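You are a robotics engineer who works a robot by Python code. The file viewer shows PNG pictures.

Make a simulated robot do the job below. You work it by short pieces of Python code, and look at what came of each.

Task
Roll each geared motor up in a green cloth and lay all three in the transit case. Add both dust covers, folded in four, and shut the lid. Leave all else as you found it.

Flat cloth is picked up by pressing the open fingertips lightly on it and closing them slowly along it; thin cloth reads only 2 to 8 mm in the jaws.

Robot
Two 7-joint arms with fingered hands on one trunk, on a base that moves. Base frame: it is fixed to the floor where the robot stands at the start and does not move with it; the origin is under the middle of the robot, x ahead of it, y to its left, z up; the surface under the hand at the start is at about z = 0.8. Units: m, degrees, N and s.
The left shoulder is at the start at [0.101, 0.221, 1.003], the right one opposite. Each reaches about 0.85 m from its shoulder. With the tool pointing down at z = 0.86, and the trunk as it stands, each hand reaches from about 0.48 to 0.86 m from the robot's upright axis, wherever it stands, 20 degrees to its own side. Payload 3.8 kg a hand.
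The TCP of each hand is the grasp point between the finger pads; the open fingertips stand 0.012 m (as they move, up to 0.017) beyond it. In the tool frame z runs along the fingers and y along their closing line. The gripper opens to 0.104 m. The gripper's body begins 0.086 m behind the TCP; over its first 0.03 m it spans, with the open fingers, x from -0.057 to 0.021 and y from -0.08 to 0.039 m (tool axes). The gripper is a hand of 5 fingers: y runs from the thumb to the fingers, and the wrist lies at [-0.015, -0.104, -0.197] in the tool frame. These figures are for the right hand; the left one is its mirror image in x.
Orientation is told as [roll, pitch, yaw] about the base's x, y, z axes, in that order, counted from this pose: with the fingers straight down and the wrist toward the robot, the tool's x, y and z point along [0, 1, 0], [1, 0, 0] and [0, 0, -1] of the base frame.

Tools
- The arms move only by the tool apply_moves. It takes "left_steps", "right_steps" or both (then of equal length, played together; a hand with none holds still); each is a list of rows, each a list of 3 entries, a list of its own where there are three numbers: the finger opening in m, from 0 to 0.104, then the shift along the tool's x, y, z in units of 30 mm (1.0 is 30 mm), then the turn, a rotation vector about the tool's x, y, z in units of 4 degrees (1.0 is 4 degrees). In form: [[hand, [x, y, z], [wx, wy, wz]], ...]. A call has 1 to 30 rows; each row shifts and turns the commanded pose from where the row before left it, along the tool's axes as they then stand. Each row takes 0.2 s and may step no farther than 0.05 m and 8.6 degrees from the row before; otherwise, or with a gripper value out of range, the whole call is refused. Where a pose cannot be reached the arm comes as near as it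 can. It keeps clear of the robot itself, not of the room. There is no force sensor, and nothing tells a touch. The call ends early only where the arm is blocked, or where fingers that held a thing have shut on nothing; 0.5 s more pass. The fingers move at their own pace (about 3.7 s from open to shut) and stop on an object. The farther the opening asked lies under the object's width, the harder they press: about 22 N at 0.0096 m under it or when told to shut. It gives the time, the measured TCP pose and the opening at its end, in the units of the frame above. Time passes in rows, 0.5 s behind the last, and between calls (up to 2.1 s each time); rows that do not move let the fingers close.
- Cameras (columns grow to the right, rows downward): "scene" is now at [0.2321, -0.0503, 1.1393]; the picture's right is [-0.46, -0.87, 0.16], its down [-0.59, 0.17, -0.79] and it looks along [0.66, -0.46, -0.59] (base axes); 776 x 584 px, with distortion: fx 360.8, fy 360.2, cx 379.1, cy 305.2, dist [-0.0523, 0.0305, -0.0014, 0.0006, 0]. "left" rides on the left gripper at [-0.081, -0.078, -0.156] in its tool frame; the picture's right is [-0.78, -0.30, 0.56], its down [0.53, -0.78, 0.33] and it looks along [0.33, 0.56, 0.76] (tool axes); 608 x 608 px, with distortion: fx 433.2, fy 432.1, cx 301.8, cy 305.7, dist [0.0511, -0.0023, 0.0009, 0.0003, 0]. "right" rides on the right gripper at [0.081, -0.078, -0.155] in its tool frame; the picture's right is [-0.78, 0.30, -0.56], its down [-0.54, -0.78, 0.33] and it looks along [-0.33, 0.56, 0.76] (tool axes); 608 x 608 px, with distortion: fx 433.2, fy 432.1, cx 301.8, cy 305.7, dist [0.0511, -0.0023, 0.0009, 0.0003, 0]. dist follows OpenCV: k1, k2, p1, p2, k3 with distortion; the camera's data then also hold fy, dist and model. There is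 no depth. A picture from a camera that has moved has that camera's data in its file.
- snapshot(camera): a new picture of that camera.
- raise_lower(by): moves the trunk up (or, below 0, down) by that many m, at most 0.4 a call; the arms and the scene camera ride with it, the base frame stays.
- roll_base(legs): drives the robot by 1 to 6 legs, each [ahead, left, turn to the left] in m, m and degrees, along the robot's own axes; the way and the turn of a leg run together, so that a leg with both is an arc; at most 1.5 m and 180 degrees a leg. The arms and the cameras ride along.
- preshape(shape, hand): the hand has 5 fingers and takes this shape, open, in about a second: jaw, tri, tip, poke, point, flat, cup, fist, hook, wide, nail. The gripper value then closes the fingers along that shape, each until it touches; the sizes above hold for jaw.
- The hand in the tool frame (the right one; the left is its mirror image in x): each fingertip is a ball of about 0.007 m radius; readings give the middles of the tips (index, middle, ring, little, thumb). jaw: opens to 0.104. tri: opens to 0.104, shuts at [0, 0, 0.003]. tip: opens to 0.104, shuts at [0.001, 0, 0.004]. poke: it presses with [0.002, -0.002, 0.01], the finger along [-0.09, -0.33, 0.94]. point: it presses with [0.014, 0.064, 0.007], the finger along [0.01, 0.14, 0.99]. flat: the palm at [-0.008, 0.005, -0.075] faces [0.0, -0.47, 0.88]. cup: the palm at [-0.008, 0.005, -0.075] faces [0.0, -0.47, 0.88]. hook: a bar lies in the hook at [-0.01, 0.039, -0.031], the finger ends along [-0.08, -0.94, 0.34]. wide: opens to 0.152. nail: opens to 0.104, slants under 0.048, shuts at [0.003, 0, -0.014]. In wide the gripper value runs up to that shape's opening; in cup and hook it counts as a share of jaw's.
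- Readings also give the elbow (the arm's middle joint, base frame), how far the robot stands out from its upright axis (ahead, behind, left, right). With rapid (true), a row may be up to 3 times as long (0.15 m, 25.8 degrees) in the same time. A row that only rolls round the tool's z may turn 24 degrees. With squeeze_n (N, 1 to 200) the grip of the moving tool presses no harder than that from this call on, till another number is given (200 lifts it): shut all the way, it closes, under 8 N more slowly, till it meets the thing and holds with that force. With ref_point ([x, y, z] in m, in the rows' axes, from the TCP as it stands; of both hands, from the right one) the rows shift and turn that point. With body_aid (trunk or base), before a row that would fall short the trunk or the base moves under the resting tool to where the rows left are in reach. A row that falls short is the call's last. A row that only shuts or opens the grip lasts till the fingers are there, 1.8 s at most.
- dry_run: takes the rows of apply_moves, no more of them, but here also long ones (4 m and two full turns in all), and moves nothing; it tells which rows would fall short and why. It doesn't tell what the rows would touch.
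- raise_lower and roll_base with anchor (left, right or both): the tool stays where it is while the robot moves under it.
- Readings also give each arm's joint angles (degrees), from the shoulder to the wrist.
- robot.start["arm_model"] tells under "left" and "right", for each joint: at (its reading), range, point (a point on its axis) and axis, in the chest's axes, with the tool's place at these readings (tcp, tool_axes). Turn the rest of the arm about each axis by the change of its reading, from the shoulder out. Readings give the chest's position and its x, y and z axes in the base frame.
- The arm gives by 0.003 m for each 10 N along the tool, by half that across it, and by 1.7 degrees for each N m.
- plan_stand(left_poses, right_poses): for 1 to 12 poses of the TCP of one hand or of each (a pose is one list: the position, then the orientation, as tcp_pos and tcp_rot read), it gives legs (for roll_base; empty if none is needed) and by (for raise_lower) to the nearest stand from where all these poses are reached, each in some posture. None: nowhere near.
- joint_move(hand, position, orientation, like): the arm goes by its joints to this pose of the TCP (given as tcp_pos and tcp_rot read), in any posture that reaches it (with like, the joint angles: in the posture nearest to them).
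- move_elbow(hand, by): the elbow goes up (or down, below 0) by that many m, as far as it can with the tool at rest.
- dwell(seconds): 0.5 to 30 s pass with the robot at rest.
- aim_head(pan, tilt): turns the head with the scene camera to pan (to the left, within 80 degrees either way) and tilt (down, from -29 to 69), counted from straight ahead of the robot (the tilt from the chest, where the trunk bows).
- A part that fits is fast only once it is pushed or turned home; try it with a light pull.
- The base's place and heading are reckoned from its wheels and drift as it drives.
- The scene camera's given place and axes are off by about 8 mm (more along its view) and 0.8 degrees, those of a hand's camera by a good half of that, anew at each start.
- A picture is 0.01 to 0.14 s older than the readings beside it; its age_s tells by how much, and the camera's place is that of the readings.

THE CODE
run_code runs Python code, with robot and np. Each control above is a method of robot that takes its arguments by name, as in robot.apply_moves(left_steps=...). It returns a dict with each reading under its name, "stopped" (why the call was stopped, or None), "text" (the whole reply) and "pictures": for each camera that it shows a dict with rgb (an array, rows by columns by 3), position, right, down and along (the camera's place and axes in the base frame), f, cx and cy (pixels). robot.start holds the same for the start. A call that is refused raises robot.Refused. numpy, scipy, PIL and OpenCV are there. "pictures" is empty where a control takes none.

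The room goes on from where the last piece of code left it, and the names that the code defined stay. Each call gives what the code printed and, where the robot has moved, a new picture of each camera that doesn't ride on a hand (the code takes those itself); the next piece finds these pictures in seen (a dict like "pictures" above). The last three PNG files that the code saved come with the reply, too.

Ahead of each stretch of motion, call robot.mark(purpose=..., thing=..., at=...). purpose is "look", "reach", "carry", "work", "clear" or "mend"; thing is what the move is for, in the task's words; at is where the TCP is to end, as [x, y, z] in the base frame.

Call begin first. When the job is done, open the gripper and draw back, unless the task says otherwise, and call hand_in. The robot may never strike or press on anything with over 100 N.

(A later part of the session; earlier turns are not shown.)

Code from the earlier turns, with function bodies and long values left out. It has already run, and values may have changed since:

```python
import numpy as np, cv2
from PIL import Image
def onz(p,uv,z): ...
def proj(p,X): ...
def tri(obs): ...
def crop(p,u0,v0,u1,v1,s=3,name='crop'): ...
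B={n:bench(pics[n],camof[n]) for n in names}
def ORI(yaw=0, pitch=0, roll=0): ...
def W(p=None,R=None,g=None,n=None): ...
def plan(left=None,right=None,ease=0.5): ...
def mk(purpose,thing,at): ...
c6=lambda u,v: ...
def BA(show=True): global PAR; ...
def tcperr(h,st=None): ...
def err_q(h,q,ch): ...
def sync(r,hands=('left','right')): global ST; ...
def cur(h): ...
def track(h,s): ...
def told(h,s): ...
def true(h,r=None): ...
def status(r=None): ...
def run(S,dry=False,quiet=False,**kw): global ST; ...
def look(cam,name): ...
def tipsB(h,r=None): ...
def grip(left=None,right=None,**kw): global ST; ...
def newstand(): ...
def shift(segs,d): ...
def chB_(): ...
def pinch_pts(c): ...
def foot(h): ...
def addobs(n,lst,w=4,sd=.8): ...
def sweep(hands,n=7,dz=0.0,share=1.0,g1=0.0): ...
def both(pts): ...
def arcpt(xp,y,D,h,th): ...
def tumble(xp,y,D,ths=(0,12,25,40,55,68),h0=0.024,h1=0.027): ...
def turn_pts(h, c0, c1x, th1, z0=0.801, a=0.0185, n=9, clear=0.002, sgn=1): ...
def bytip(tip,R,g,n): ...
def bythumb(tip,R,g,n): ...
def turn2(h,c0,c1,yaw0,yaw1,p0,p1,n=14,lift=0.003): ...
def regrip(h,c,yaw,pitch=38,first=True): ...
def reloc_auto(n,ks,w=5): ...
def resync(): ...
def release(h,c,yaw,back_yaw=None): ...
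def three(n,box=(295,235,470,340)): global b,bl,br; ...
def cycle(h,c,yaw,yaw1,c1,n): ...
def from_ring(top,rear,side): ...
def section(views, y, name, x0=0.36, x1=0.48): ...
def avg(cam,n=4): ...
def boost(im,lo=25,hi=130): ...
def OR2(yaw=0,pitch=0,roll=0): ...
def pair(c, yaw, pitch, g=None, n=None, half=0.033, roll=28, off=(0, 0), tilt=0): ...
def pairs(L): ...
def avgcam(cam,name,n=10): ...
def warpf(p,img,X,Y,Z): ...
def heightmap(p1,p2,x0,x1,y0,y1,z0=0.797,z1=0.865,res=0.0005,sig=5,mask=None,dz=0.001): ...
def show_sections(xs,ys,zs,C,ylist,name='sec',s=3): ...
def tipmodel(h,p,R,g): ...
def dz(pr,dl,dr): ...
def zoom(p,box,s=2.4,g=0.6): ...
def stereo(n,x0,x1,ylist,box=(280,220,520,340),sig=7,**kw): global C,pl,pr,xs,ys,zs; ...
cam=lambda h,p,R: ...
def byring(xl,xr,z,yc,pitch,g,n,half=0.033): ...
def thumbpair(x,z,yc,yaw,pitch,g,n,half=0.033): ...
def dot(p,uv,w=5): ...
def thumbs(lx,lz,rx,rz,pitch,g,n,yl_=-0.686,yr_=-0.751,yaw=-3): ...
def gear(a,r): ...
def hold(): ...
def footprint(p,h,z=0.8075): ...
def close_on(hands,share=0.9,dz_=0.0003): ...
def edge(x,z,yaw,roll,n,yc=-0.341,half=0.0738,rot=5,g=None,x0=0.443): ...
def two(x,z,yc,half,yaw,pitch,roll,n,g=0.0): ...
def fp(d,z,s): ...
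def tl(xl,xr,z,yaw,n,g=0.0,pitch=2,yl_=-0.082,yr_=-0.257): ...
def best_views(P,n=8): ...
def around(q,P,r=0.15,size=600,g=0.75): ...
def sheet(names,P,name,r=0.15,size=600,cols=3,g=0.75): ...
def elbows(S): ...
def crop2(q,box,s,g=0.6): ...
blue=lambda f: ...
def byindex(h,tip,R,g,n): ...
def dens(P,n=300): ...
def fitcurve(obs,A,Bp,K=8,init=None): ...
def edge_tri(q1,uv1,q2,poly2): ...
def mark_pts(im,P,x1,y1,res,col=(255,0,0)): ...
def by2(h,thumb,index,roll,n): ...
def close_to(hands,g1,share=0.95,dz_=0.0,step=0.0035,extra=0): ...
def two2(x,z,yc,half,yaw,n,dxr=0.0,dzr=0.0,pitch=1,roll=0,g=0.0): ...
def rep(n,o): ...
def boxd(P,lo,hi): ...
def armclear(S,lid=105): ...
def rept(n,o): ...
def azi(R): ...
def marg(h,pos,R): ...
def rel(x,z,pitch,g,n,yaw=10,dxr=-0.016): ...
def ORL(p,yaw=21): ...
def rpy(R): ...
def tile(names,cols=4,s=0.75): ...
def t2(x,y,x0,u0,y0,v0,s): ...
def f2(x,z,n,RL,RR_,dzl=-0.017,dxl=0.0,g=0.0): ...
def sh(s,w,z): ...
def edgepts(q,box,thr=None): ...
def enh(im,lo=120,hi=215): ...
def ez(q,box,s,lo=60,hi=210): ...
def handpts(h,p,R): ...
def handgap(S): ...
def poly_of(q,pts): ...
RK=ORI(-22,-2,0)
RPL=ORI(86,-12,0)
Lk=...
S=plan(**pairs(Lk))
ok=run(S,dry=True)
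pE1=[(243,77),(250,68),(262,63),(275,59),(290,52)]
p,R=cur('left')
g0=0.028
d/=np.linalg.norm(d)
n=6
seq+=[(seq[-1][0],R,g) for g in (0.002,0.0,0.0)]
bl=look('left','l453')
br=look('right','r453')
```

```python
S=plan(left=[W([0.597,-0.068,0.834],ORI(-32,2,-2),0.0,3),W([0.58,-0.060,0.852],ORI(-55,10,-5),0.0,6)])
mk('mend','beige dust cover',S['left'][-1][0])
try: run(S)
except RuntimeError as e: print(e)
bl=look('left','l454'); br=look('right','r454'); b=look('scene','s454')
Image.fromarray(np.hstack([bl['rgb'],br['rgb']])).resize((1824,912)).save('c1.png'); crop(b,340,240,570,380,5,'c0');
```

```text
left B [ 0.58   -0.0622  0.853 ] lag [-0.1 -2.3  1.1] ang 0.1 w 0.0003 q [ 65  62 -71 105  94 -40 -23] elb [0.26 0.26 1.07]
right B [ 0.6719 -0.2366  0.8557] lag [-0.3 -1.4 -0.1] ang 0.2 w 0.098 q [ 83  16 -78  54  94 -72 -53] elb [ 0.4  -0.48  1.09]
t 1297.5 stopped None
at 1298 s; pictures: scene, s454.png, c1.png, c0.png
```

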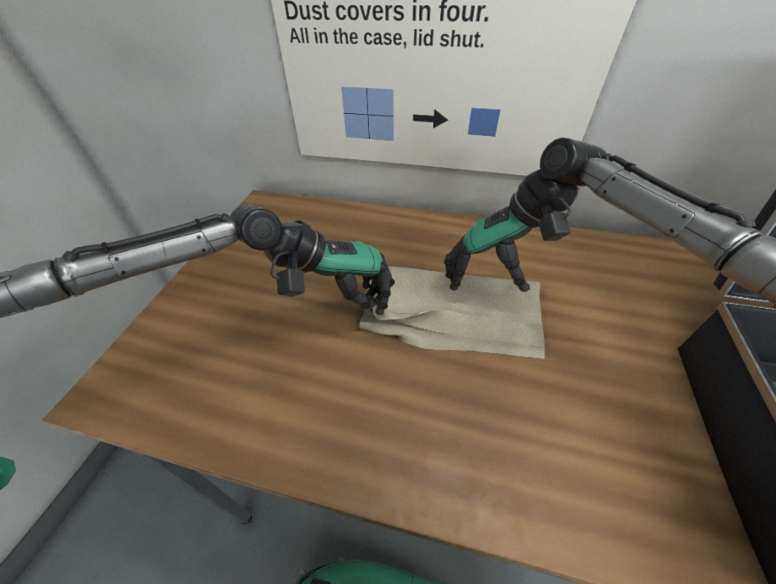

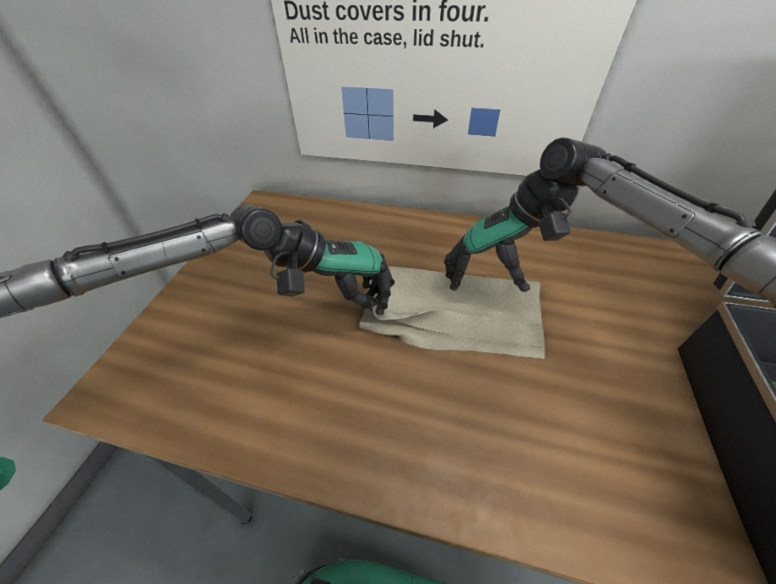

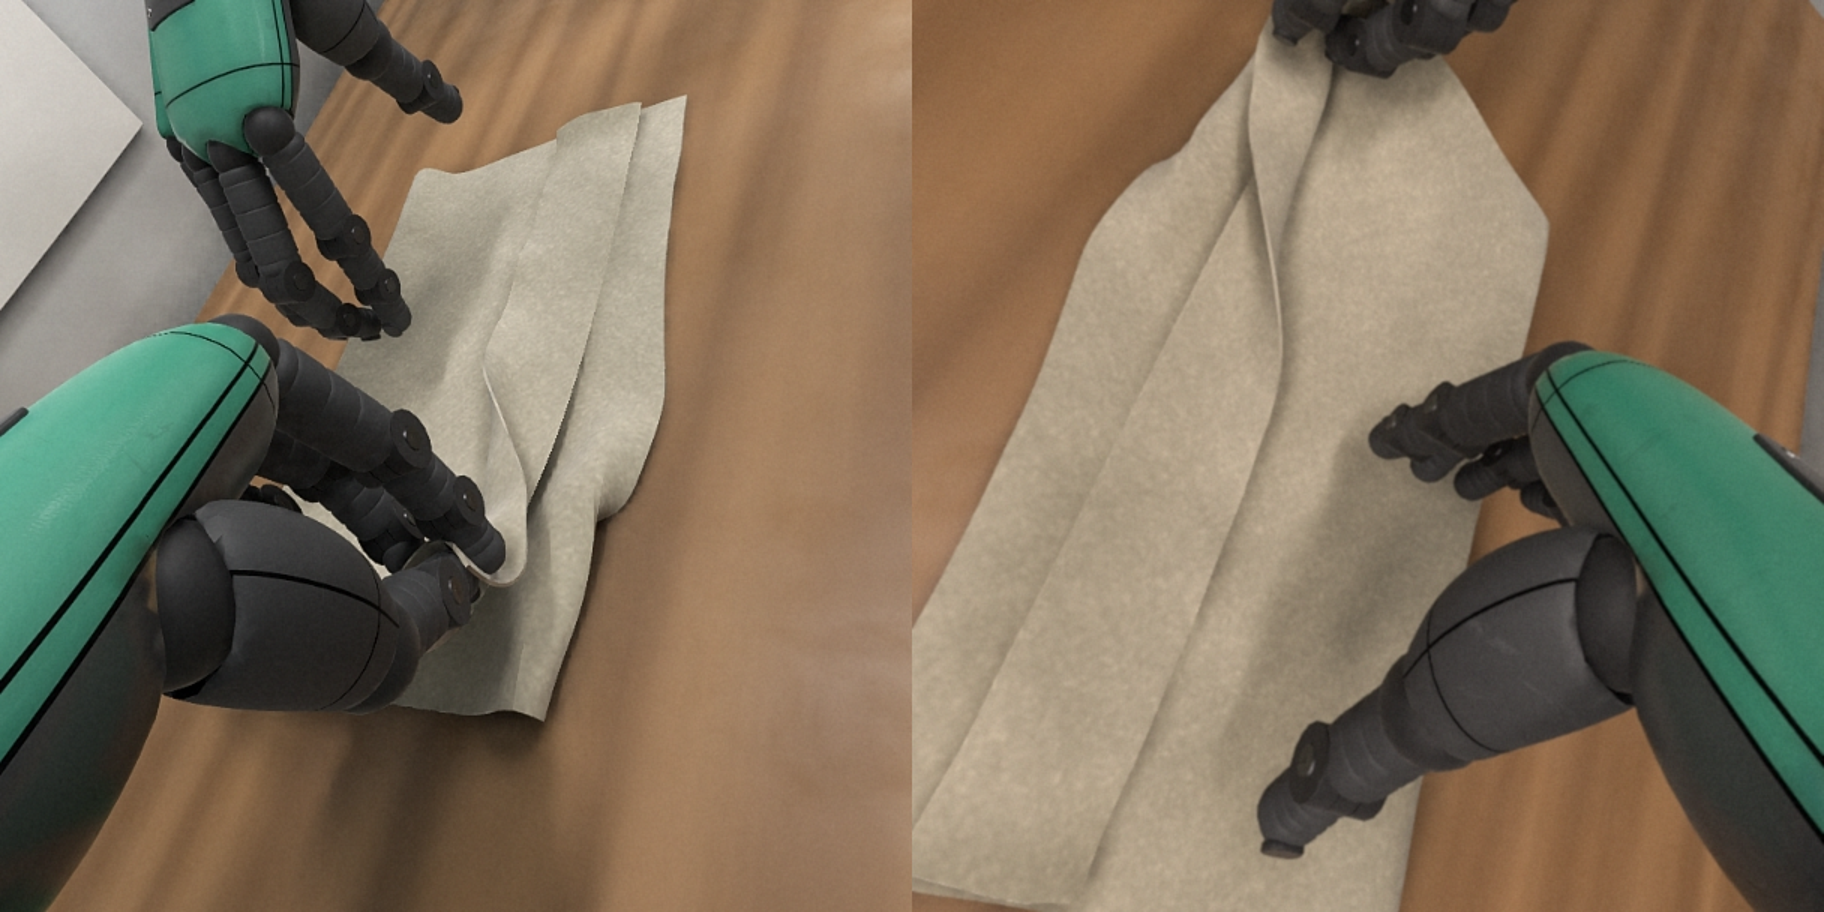

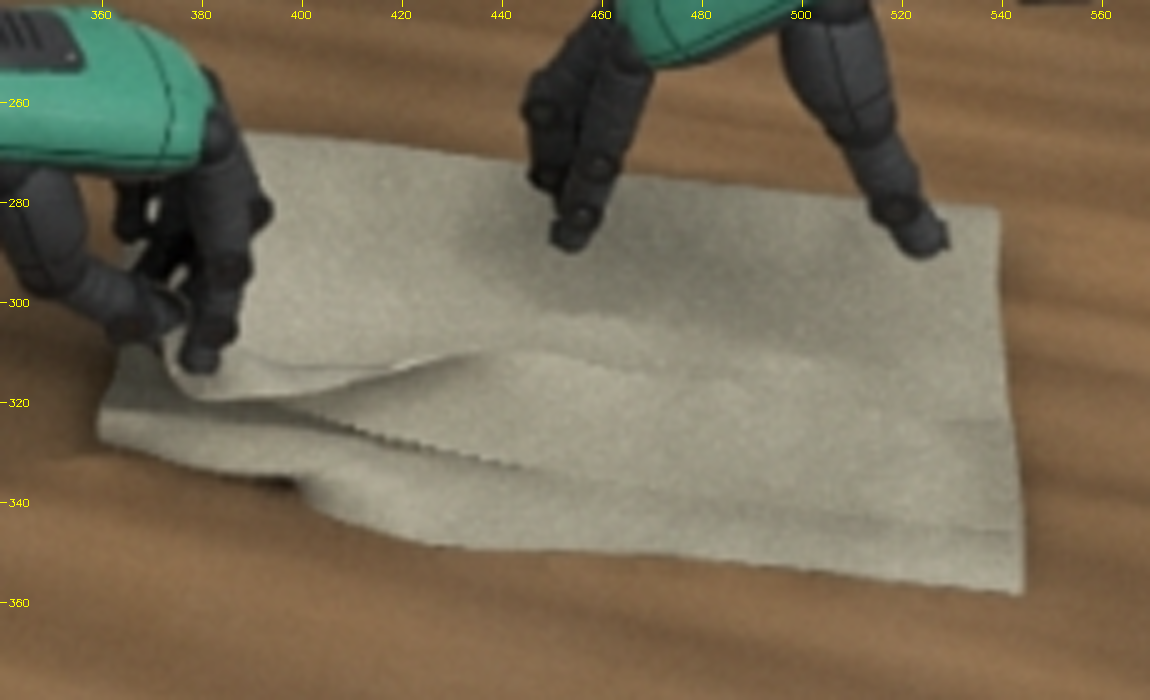

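```python
S=plan(left=[W([0.61,-0.068,0.872],ORI(-56,9,-5),0.0,4),W([0.643,-0.072,0.895],ORI(-56,8,-6),0.0,5)])
ok=run(S,dry=True)
mk('mend','beige dust cover',S['left'][-1][0])
try: run(S)
except RuntimeError as e: print(e)
bl=look('left','l455'); br=look('right','r455'); b=look('scene','s455')
Image.fromarray(np.hstack([bl['rgb'],br['rgb']])).resize((1824,912)).save('c1.png'); crop(b,340,230,570,380,5,'c0');
```

```text
9 rows: every row is in reach
left B [ 0.6431 -0.0737  0.8953] lag [ 0.  -1.7  0.3] ang 0.2 w 0.0003 q [ 72  50 -68  90  98 -52 -26] elb [0.31 0.22 1.07]
right B [ 0.672  -0.2366  0.8558] lag [-0.2 -1.4  0. ] ang 0.2 w 0.098 q [ 83  16 -78  54  94 -72 -53] elb [ 0.4  -0.48  1.09]
t 1299.8 stopped None
at 1300 s; pictures: scene, s455.png, c1.png, c0.png
```

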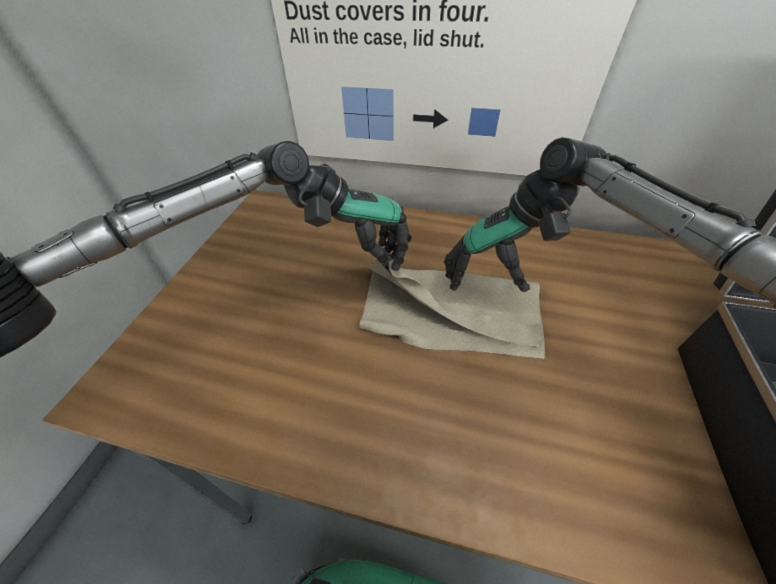

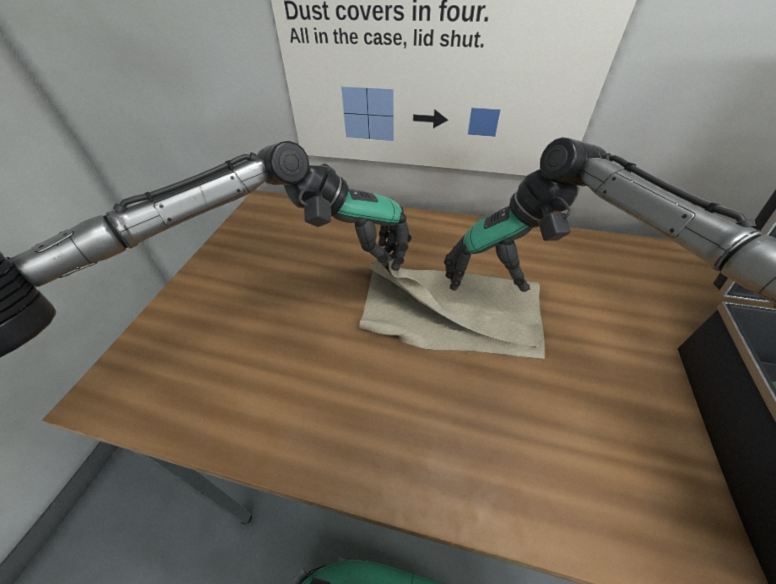

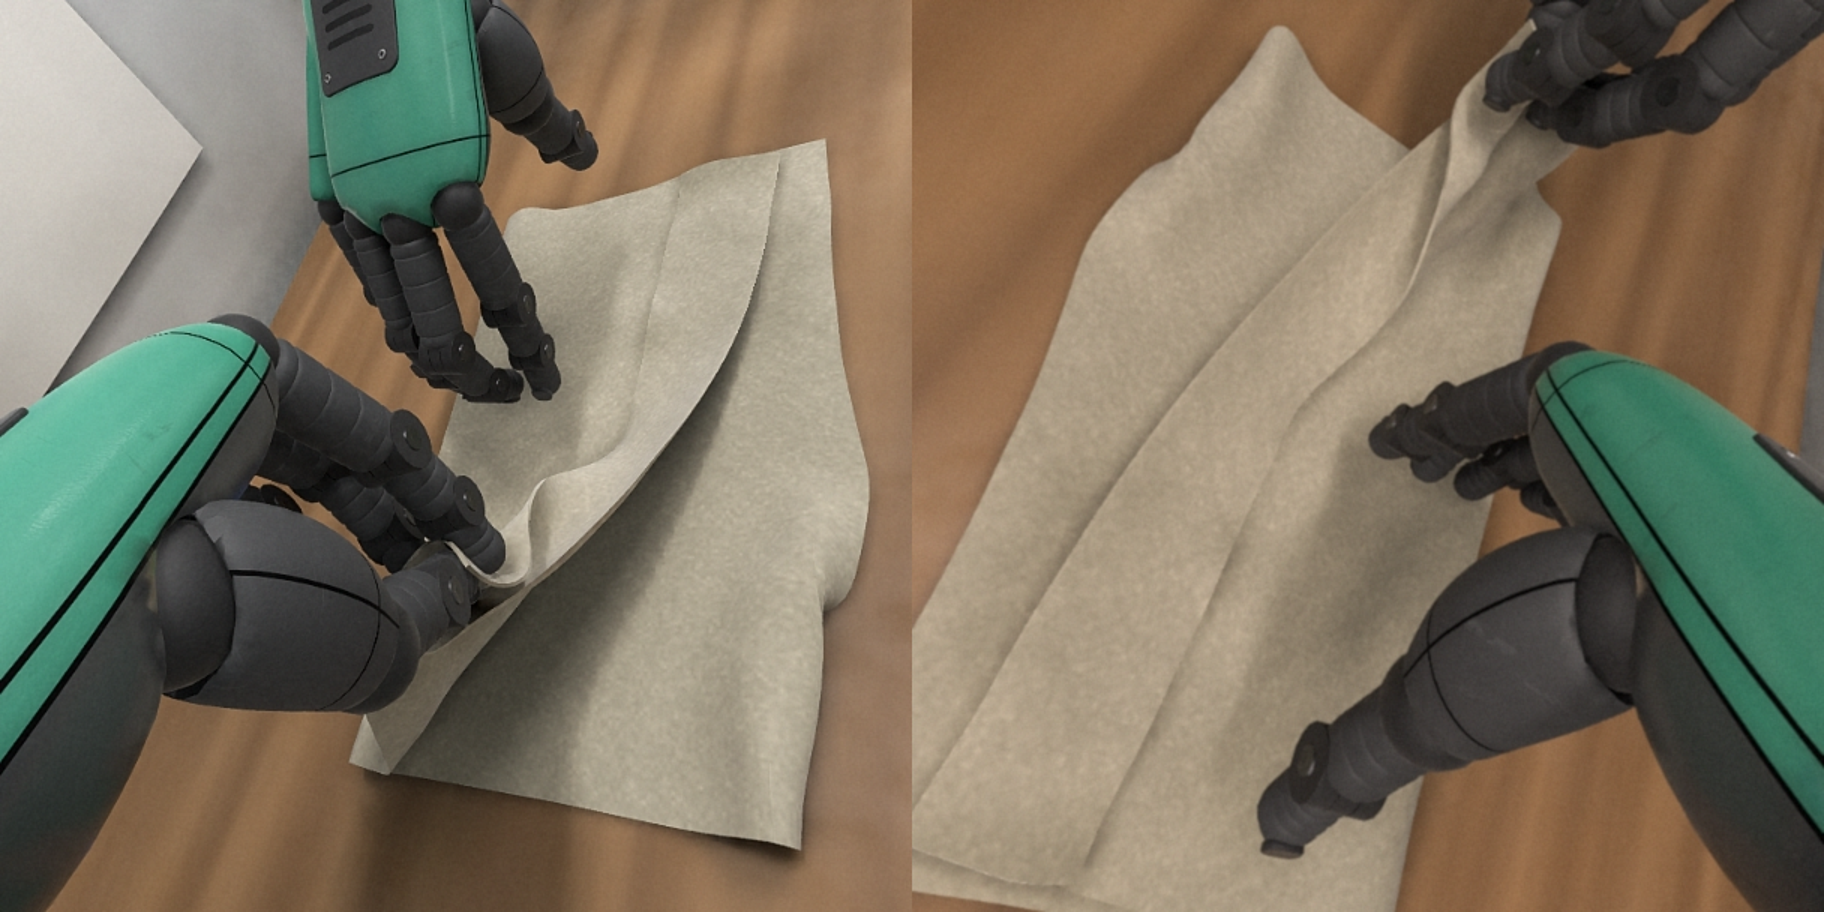

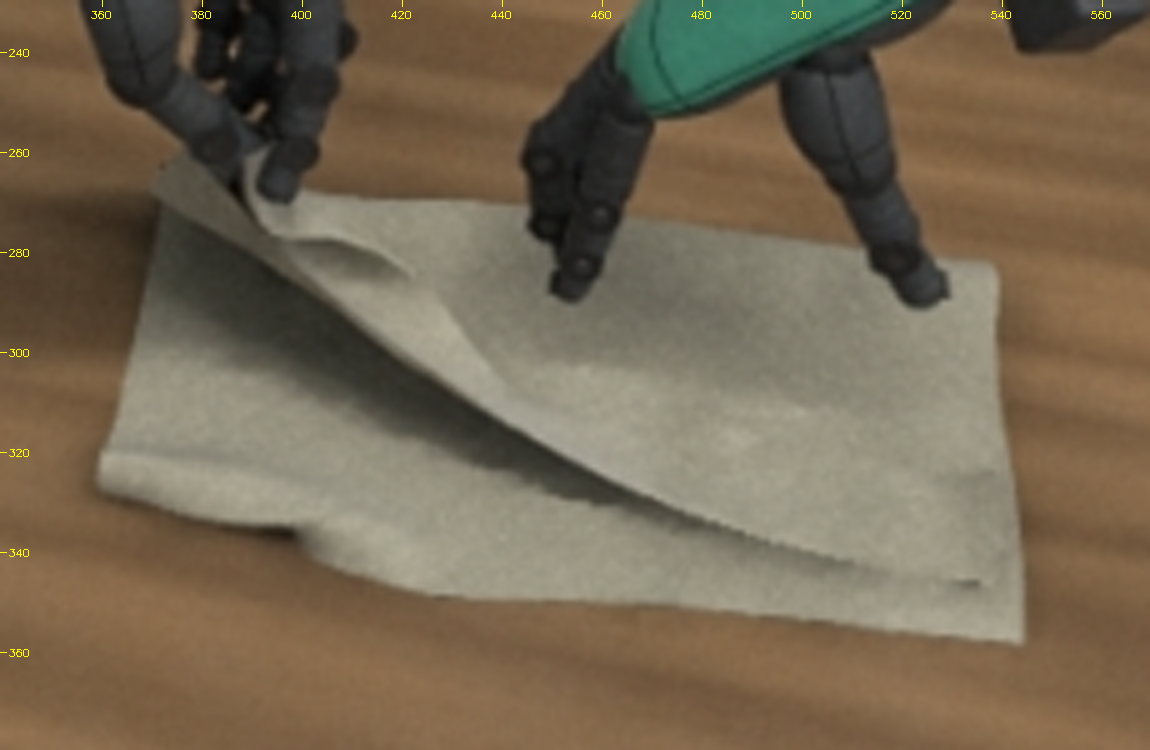

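```python
Lh=[(W([0.643,-0.075,0.93],ORI(-52,8,-5),0.0,5),W([0.655,-0.30,0.93],ORI(68,-6,10),0.07,5)),
    (W([0.63,-0.08,1.08],ORI(-33,9,-3),0.0,7),W([0.60,-0.36,1.0],ORI(35,0,35),0.04,7)),
    (W([0.59,-0.08,1.24],ORI(-12,13,0),0.0,7),W([0.55,-0.32,1.05],ORI(10,0,55),0.026,7)),
    (W([0.56,-0.075,1.322],ORI(4,16,0),0.0,6),W([0.53,-0.24,1.065],ORI(2,0,62),0.024,6))]
S=plan(**pairs(Lh)); ok=run(S,dry=True); armclear(S); elbows(S); handgap(S)
S_=plan(right=[c for _,c in Lh]+[W([0.522,-0.09,1.055],ORI(2,0,62),0.024,8)]); run(S_,dry=True); elbows(S_); armclear(S_)
```

```text
25 rows: every row is in reach
left axis to case (np.float64(0.625), 0, 23) lid (np.float64(0.601), 9, 23) table (np.float64(0.275), 0, 11)
right axis to case (np.float64(0.192), 1, 11) lid (np.float64(0.112), 8, 23) table (np.float64(0.279), 0, 23)
left elbow zmin 1.07 end [0.32 0.18 1.29] margin 11.0 j 5 qend [ 128.   40.  -67.  101.   73. -104.   58.]
right elbow zmin 1.09 end [ 0.24 -0.69  1.11] margin 12.0 j 3 qend [ 72.  70. -65. 132.  69. -29.  89.]
hand gap (np.float64(0.104), (np.int64(1), np.int64(1)))
33 rows: every row is in reach
right elbow zmin 1.05 end [ 0.35 -0.58  1.05] margin 12.0 j 3 qend [ 70.  38. -67. 126.  37. -48. 112.]
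right axis to case (np.float64(0.145), 32, 11) lid (np.float64(0.112), 8, 23) table (np.float64(0.25), 32, 11)
at 1300 s; pictures: scene
```

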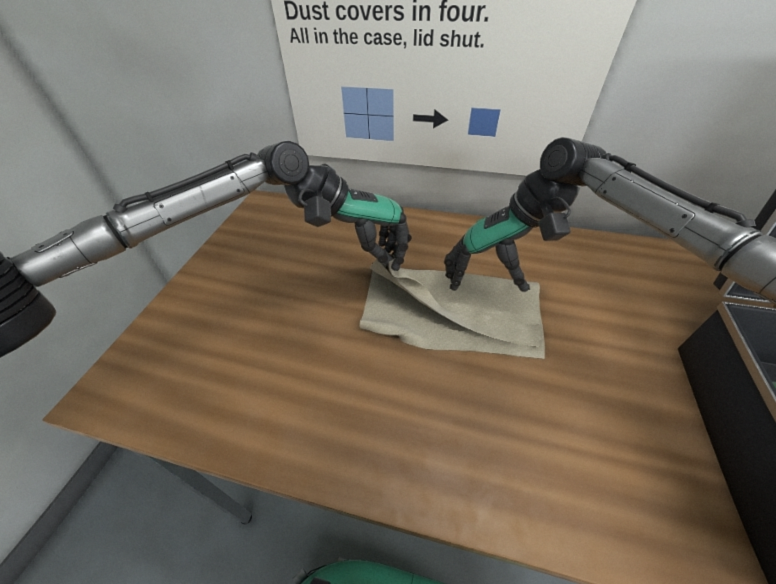

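```python
mk('mend','beige dust cover',[0.56,-0.075,1.322])
try: run(S)
except RuntimeError as e: print(e)
ST=robot.dwell(seconds=1.5)
bl=look('left','l456'); br=look('right','r456'); b=look('scene','s456')
Image.fromarray(np.hstack([bl['rgb'],br['rgb']])).resize((1824,912)).save('c1.png'); crop(b,240,0,560,340,3,'c0');
```

```text
left B [ 0.5598 -0.0776  1.3235] lag [-0.2 -2.5  1.4] ang 0.3 w 0.0003 q [ 127   39  -64  100   71 -106   57] elb [0.33 0.18 1.28]
right B [ 0.5305 -0.2416  1.0649] lag [ 0.5 -1.8 -0. ] ang 0.3 w 0.0231 q [ 76  71 -69 131  72 -27  86] elb [ 0.24 -0.69  1.12]
t 1305.3 stopped None
at 1309 s; pictures: scene, s456.png, c1.png, c0.png
```

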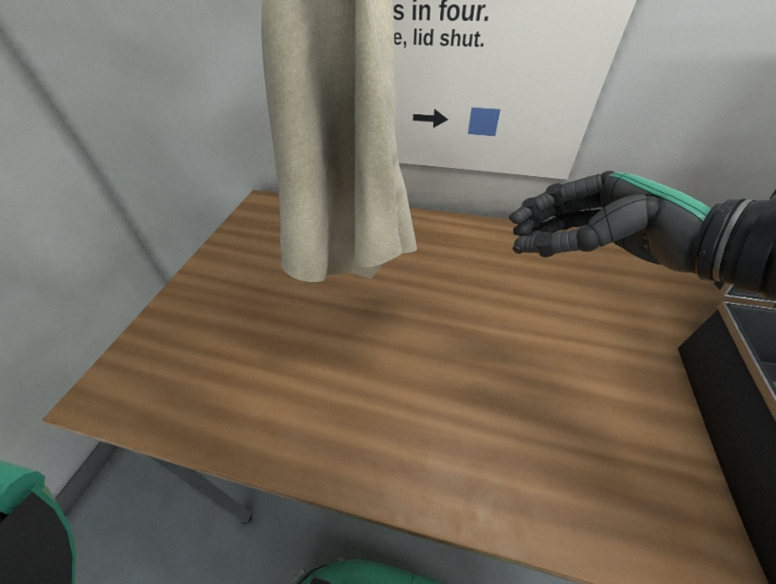

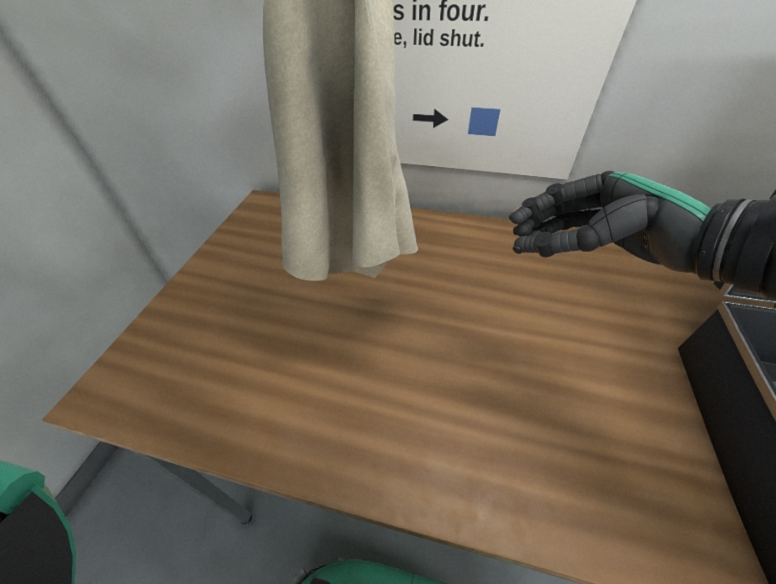

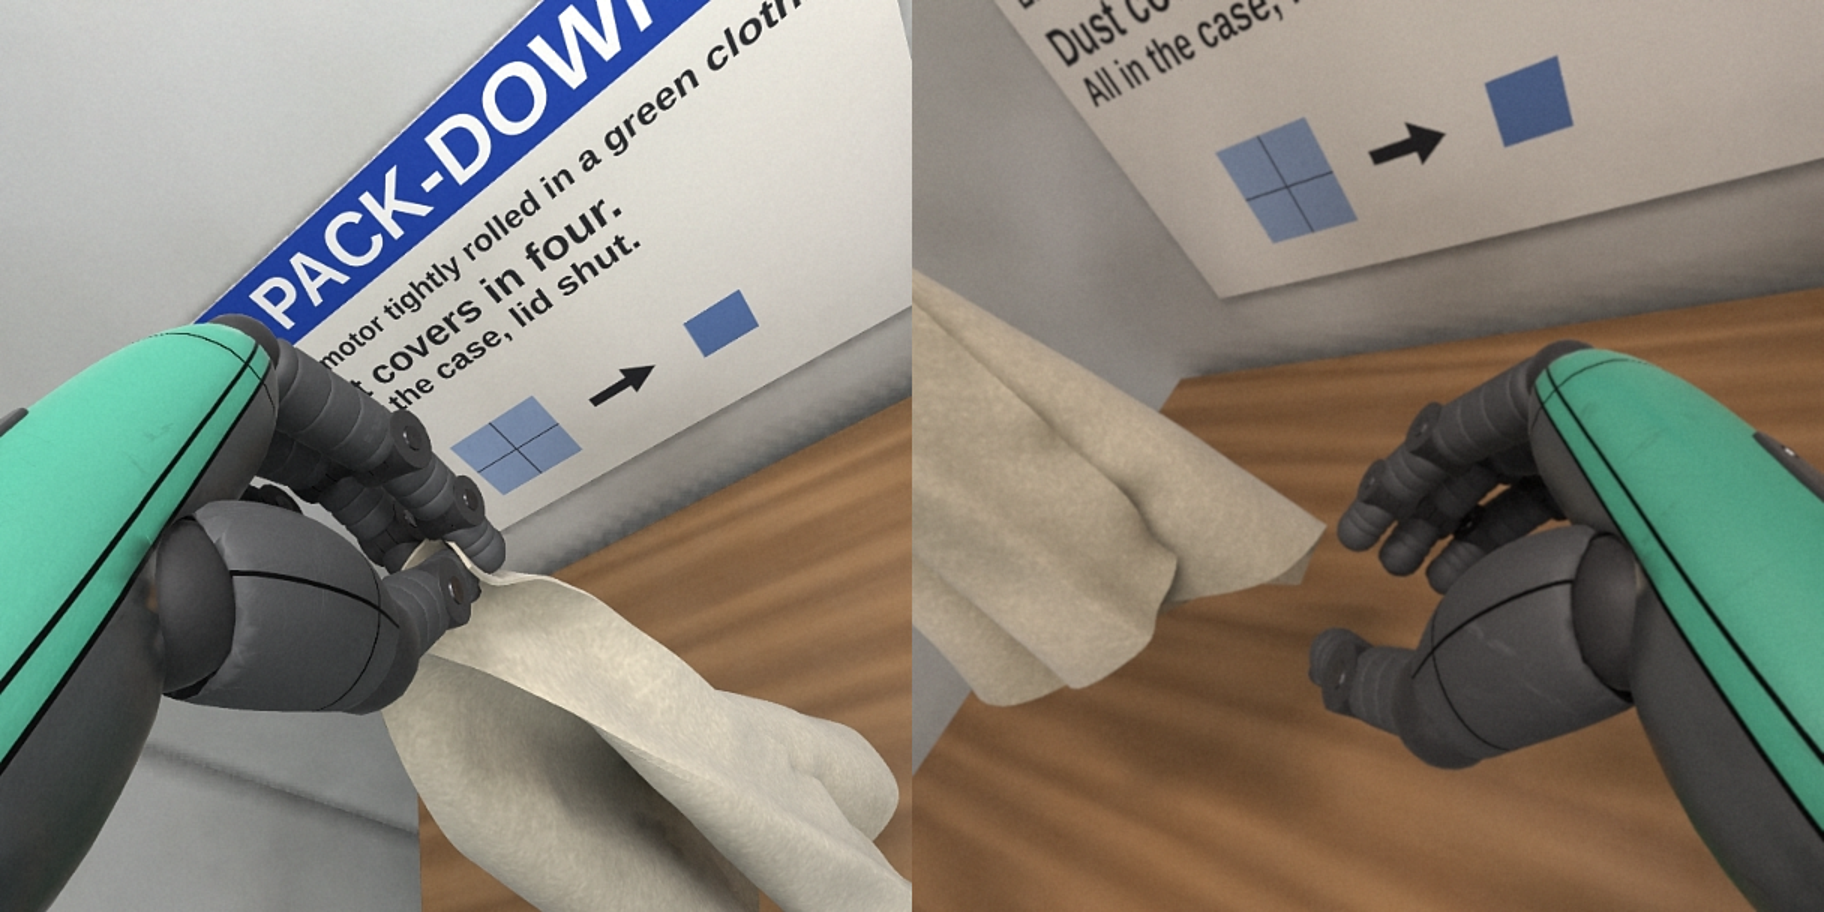

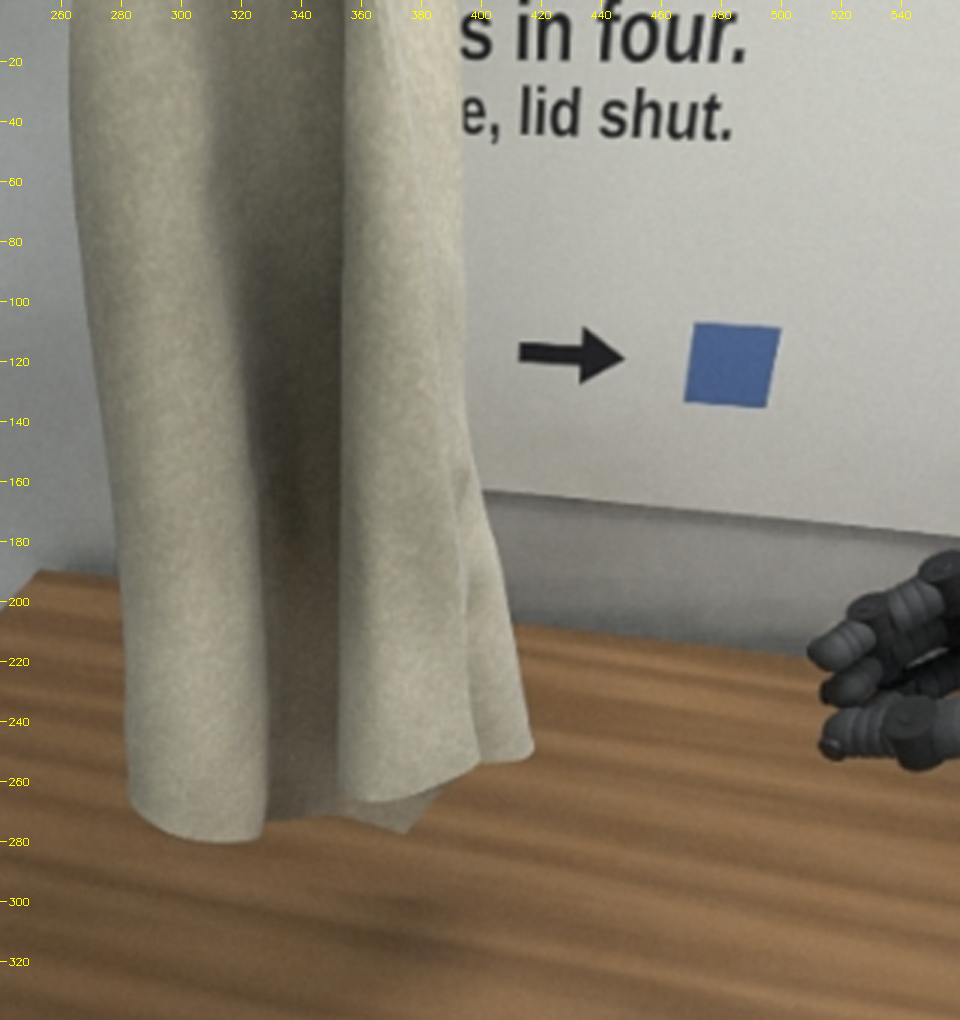

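```python
qr=avgcam('right','r457',4); qs=avgcam('scene','s457',4); ql=avgcam('left','l457',3)
Image.fromarray(np.hstack([ez(qr,(0,220,300,490),3.4,70,205)[:900],ez(qs,(320,110,430,290),5,70,200)[:900]])).save('c0.png')
Image.fromarray(ez(ql,(240,340,608,608),4,80,215)).save('c1.png')
```

```text
at 1313 s; pictures: l457.png, c0.png, c1.png
```

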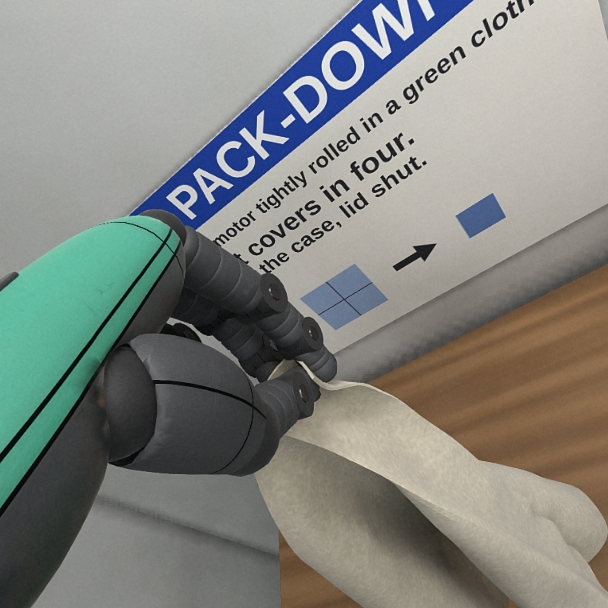

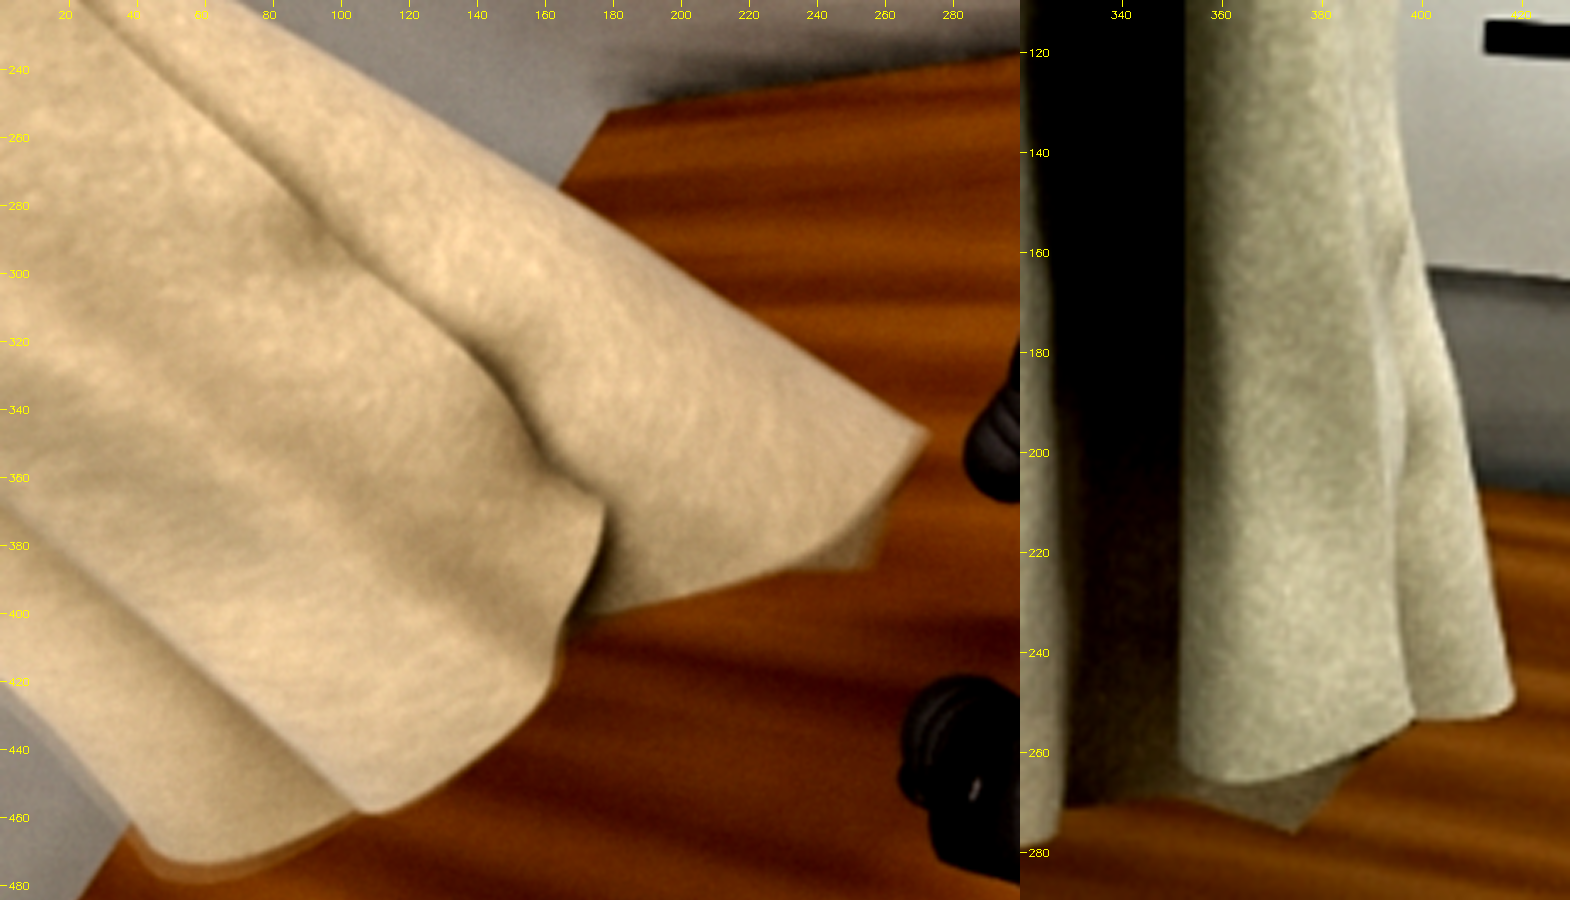

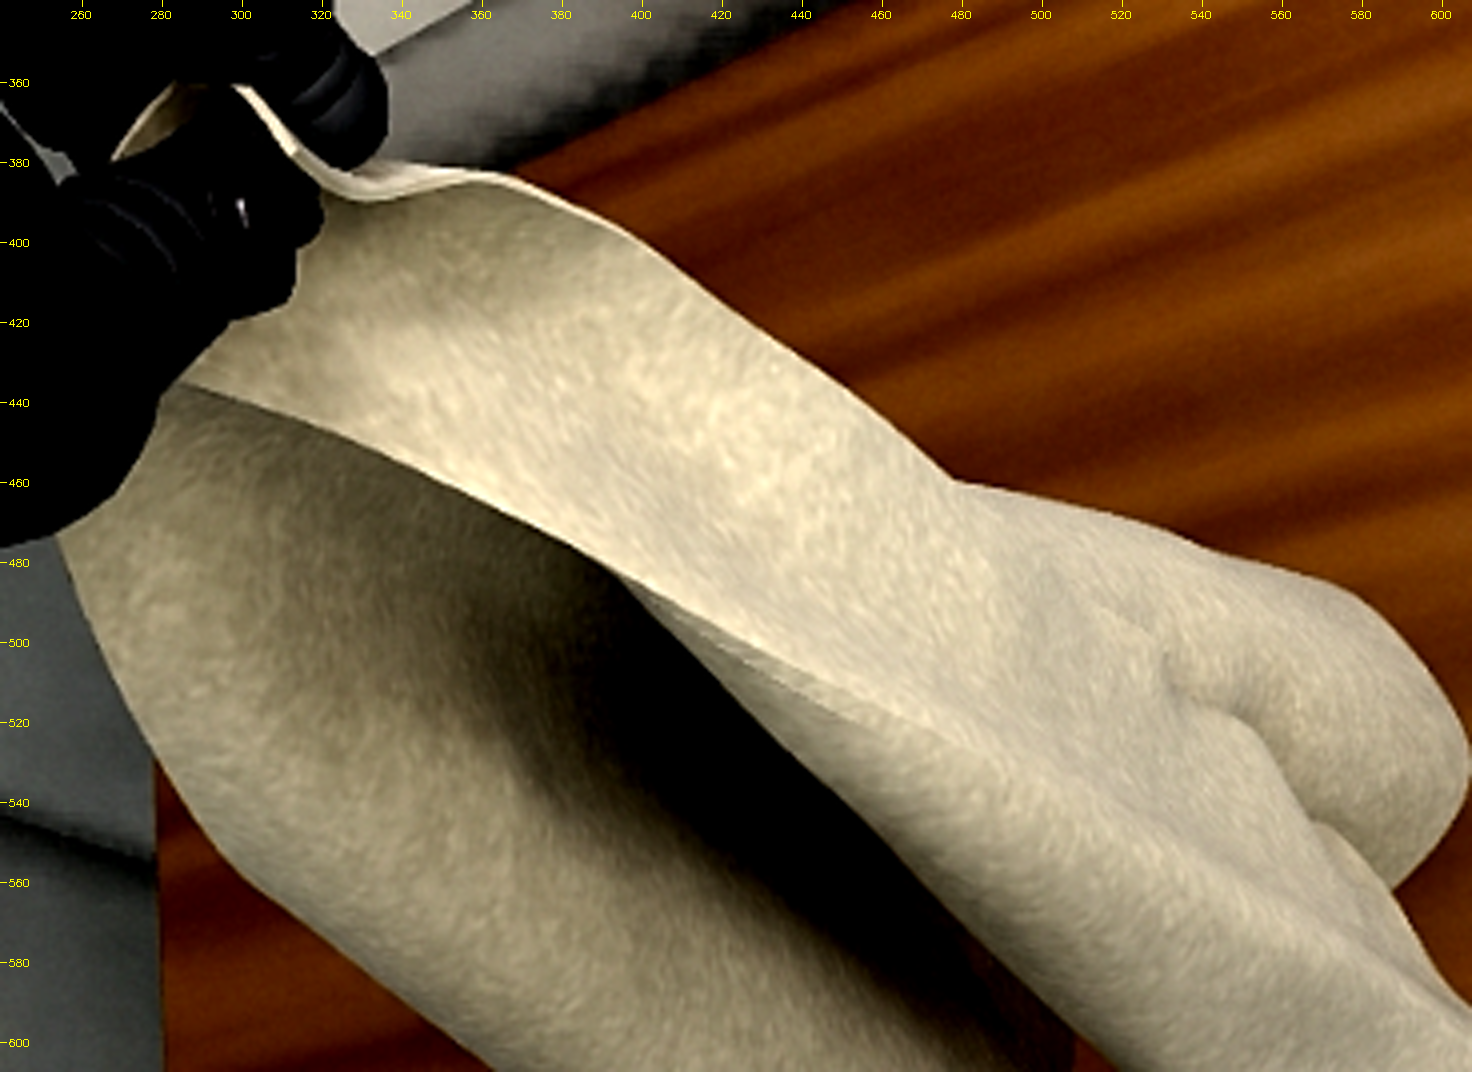

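```python
ST=robot.dwell(seconds=0.5) if False else ST
qr=look('right','r458'); qs=look('scene','s458'); ql=look('left','l458')
print('crease end',tri([(qr,np.array([163,420.])),(qs,np.array([398,253.]))]))
pS=[(352,258),(357,264),(365,266),(378,263),(390,258),(398,253)]
for uv in [(108,458),(125,453),(145,438),(160,424)]: print('front hem',edge_tri(qr,np.array(uv,float),qs,pS))
pS2=[(398,253),(405,253),(413,252),(418,249)]
for uv in [(175,400),(205,394),(235,385),(255,369),(273,347)]: print('lobe2 hem',edge_tri(qr,np.array(uv,float),qs,pS2))
pL=[(478,460),(510,490),(532,510),(550,522),(567,545),(585,560),(605,590)]
for uv in [(178,369),(160,352),(145,328),(100,289),(60,255)]: print('E2',edge_tri(qr,np.array(uv,float),ql,pL))
for z in (1.02,1.03,1.04,1.05): X=np.ravel(onz(qr,np.array([178,369.]),z)); print(X.round(3),proj(ql,X).round(),proj(qs,X).round())
Image.fromarray(np.hstack([ez(qr,(60,280,300,490),4,70,205),ez(ql,(468,468,608,608),6,110,215)])).save('c0.png')
```

```text
crease end (array([ 0.5231, -0.1153,  1.0207]), [array([0.6, 1.1]), array([-0.2, -0.7])])
front hem (array([ 0.4943, -0.0814,  1.0188]), np.float64(0.0))
front hem (array([ 0.4996, -0.0944,  1.0189]), np.float64(0.0))
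front hem (array([ 0.5164, -0.0795,  0.9988]), np.float64(0.0))
front hem (array([ 0.5333, -0.066 ,  0.9819]), np.float64(0.0))
lobe2 hem (array([ 0.5379, -0.1109,  1.0123]), np.float64(13.5))
lobe2 hem (array([ 0.5572, -0.1077,  0.9913]), np.float64(1.8))
lobe2 hem (array([ 0.5716, -0.1227,  0.9826]), np.float64(0.0))
lobe2 hem (array([ 0.602 , -0.1086,  0.9542]), np.float64(0.0))
lobe2 hem (array([ 0.6462, -0.0873,  0.9172]), np.float64(5.1))
E2 (array([ 0.5633, -0.0969,  1.0166]), np.float64(0.0))
E2 (array([ 0.5635, -0.0991,  1.0389]), np.float64(0.2))
E2 (array([ 0.5695, -0.0991,  1.0587]), np.float64(0.0))
E2 (array([ 0.5712, -0.0958,  1.0972]), np.float64(0.0))
E2 (array([ 0.5705, -0.0974,  1.1276]), np.float64(0.2))
[ 0.561 -0.101  1.02 ] [572. 544.] [394. 231.]
[ 0.556 -0.114  1.03 ] [590. 544.] [403. 228.]
[ 0.551 -0.127  1.04 ] [611. 544.] [413. 225.]
[ 0.545 -0.14   1.05 ] [633. 545.] [424. 222.]
at 1313 s; pictures: s458.png, l458.png, c0.png
```

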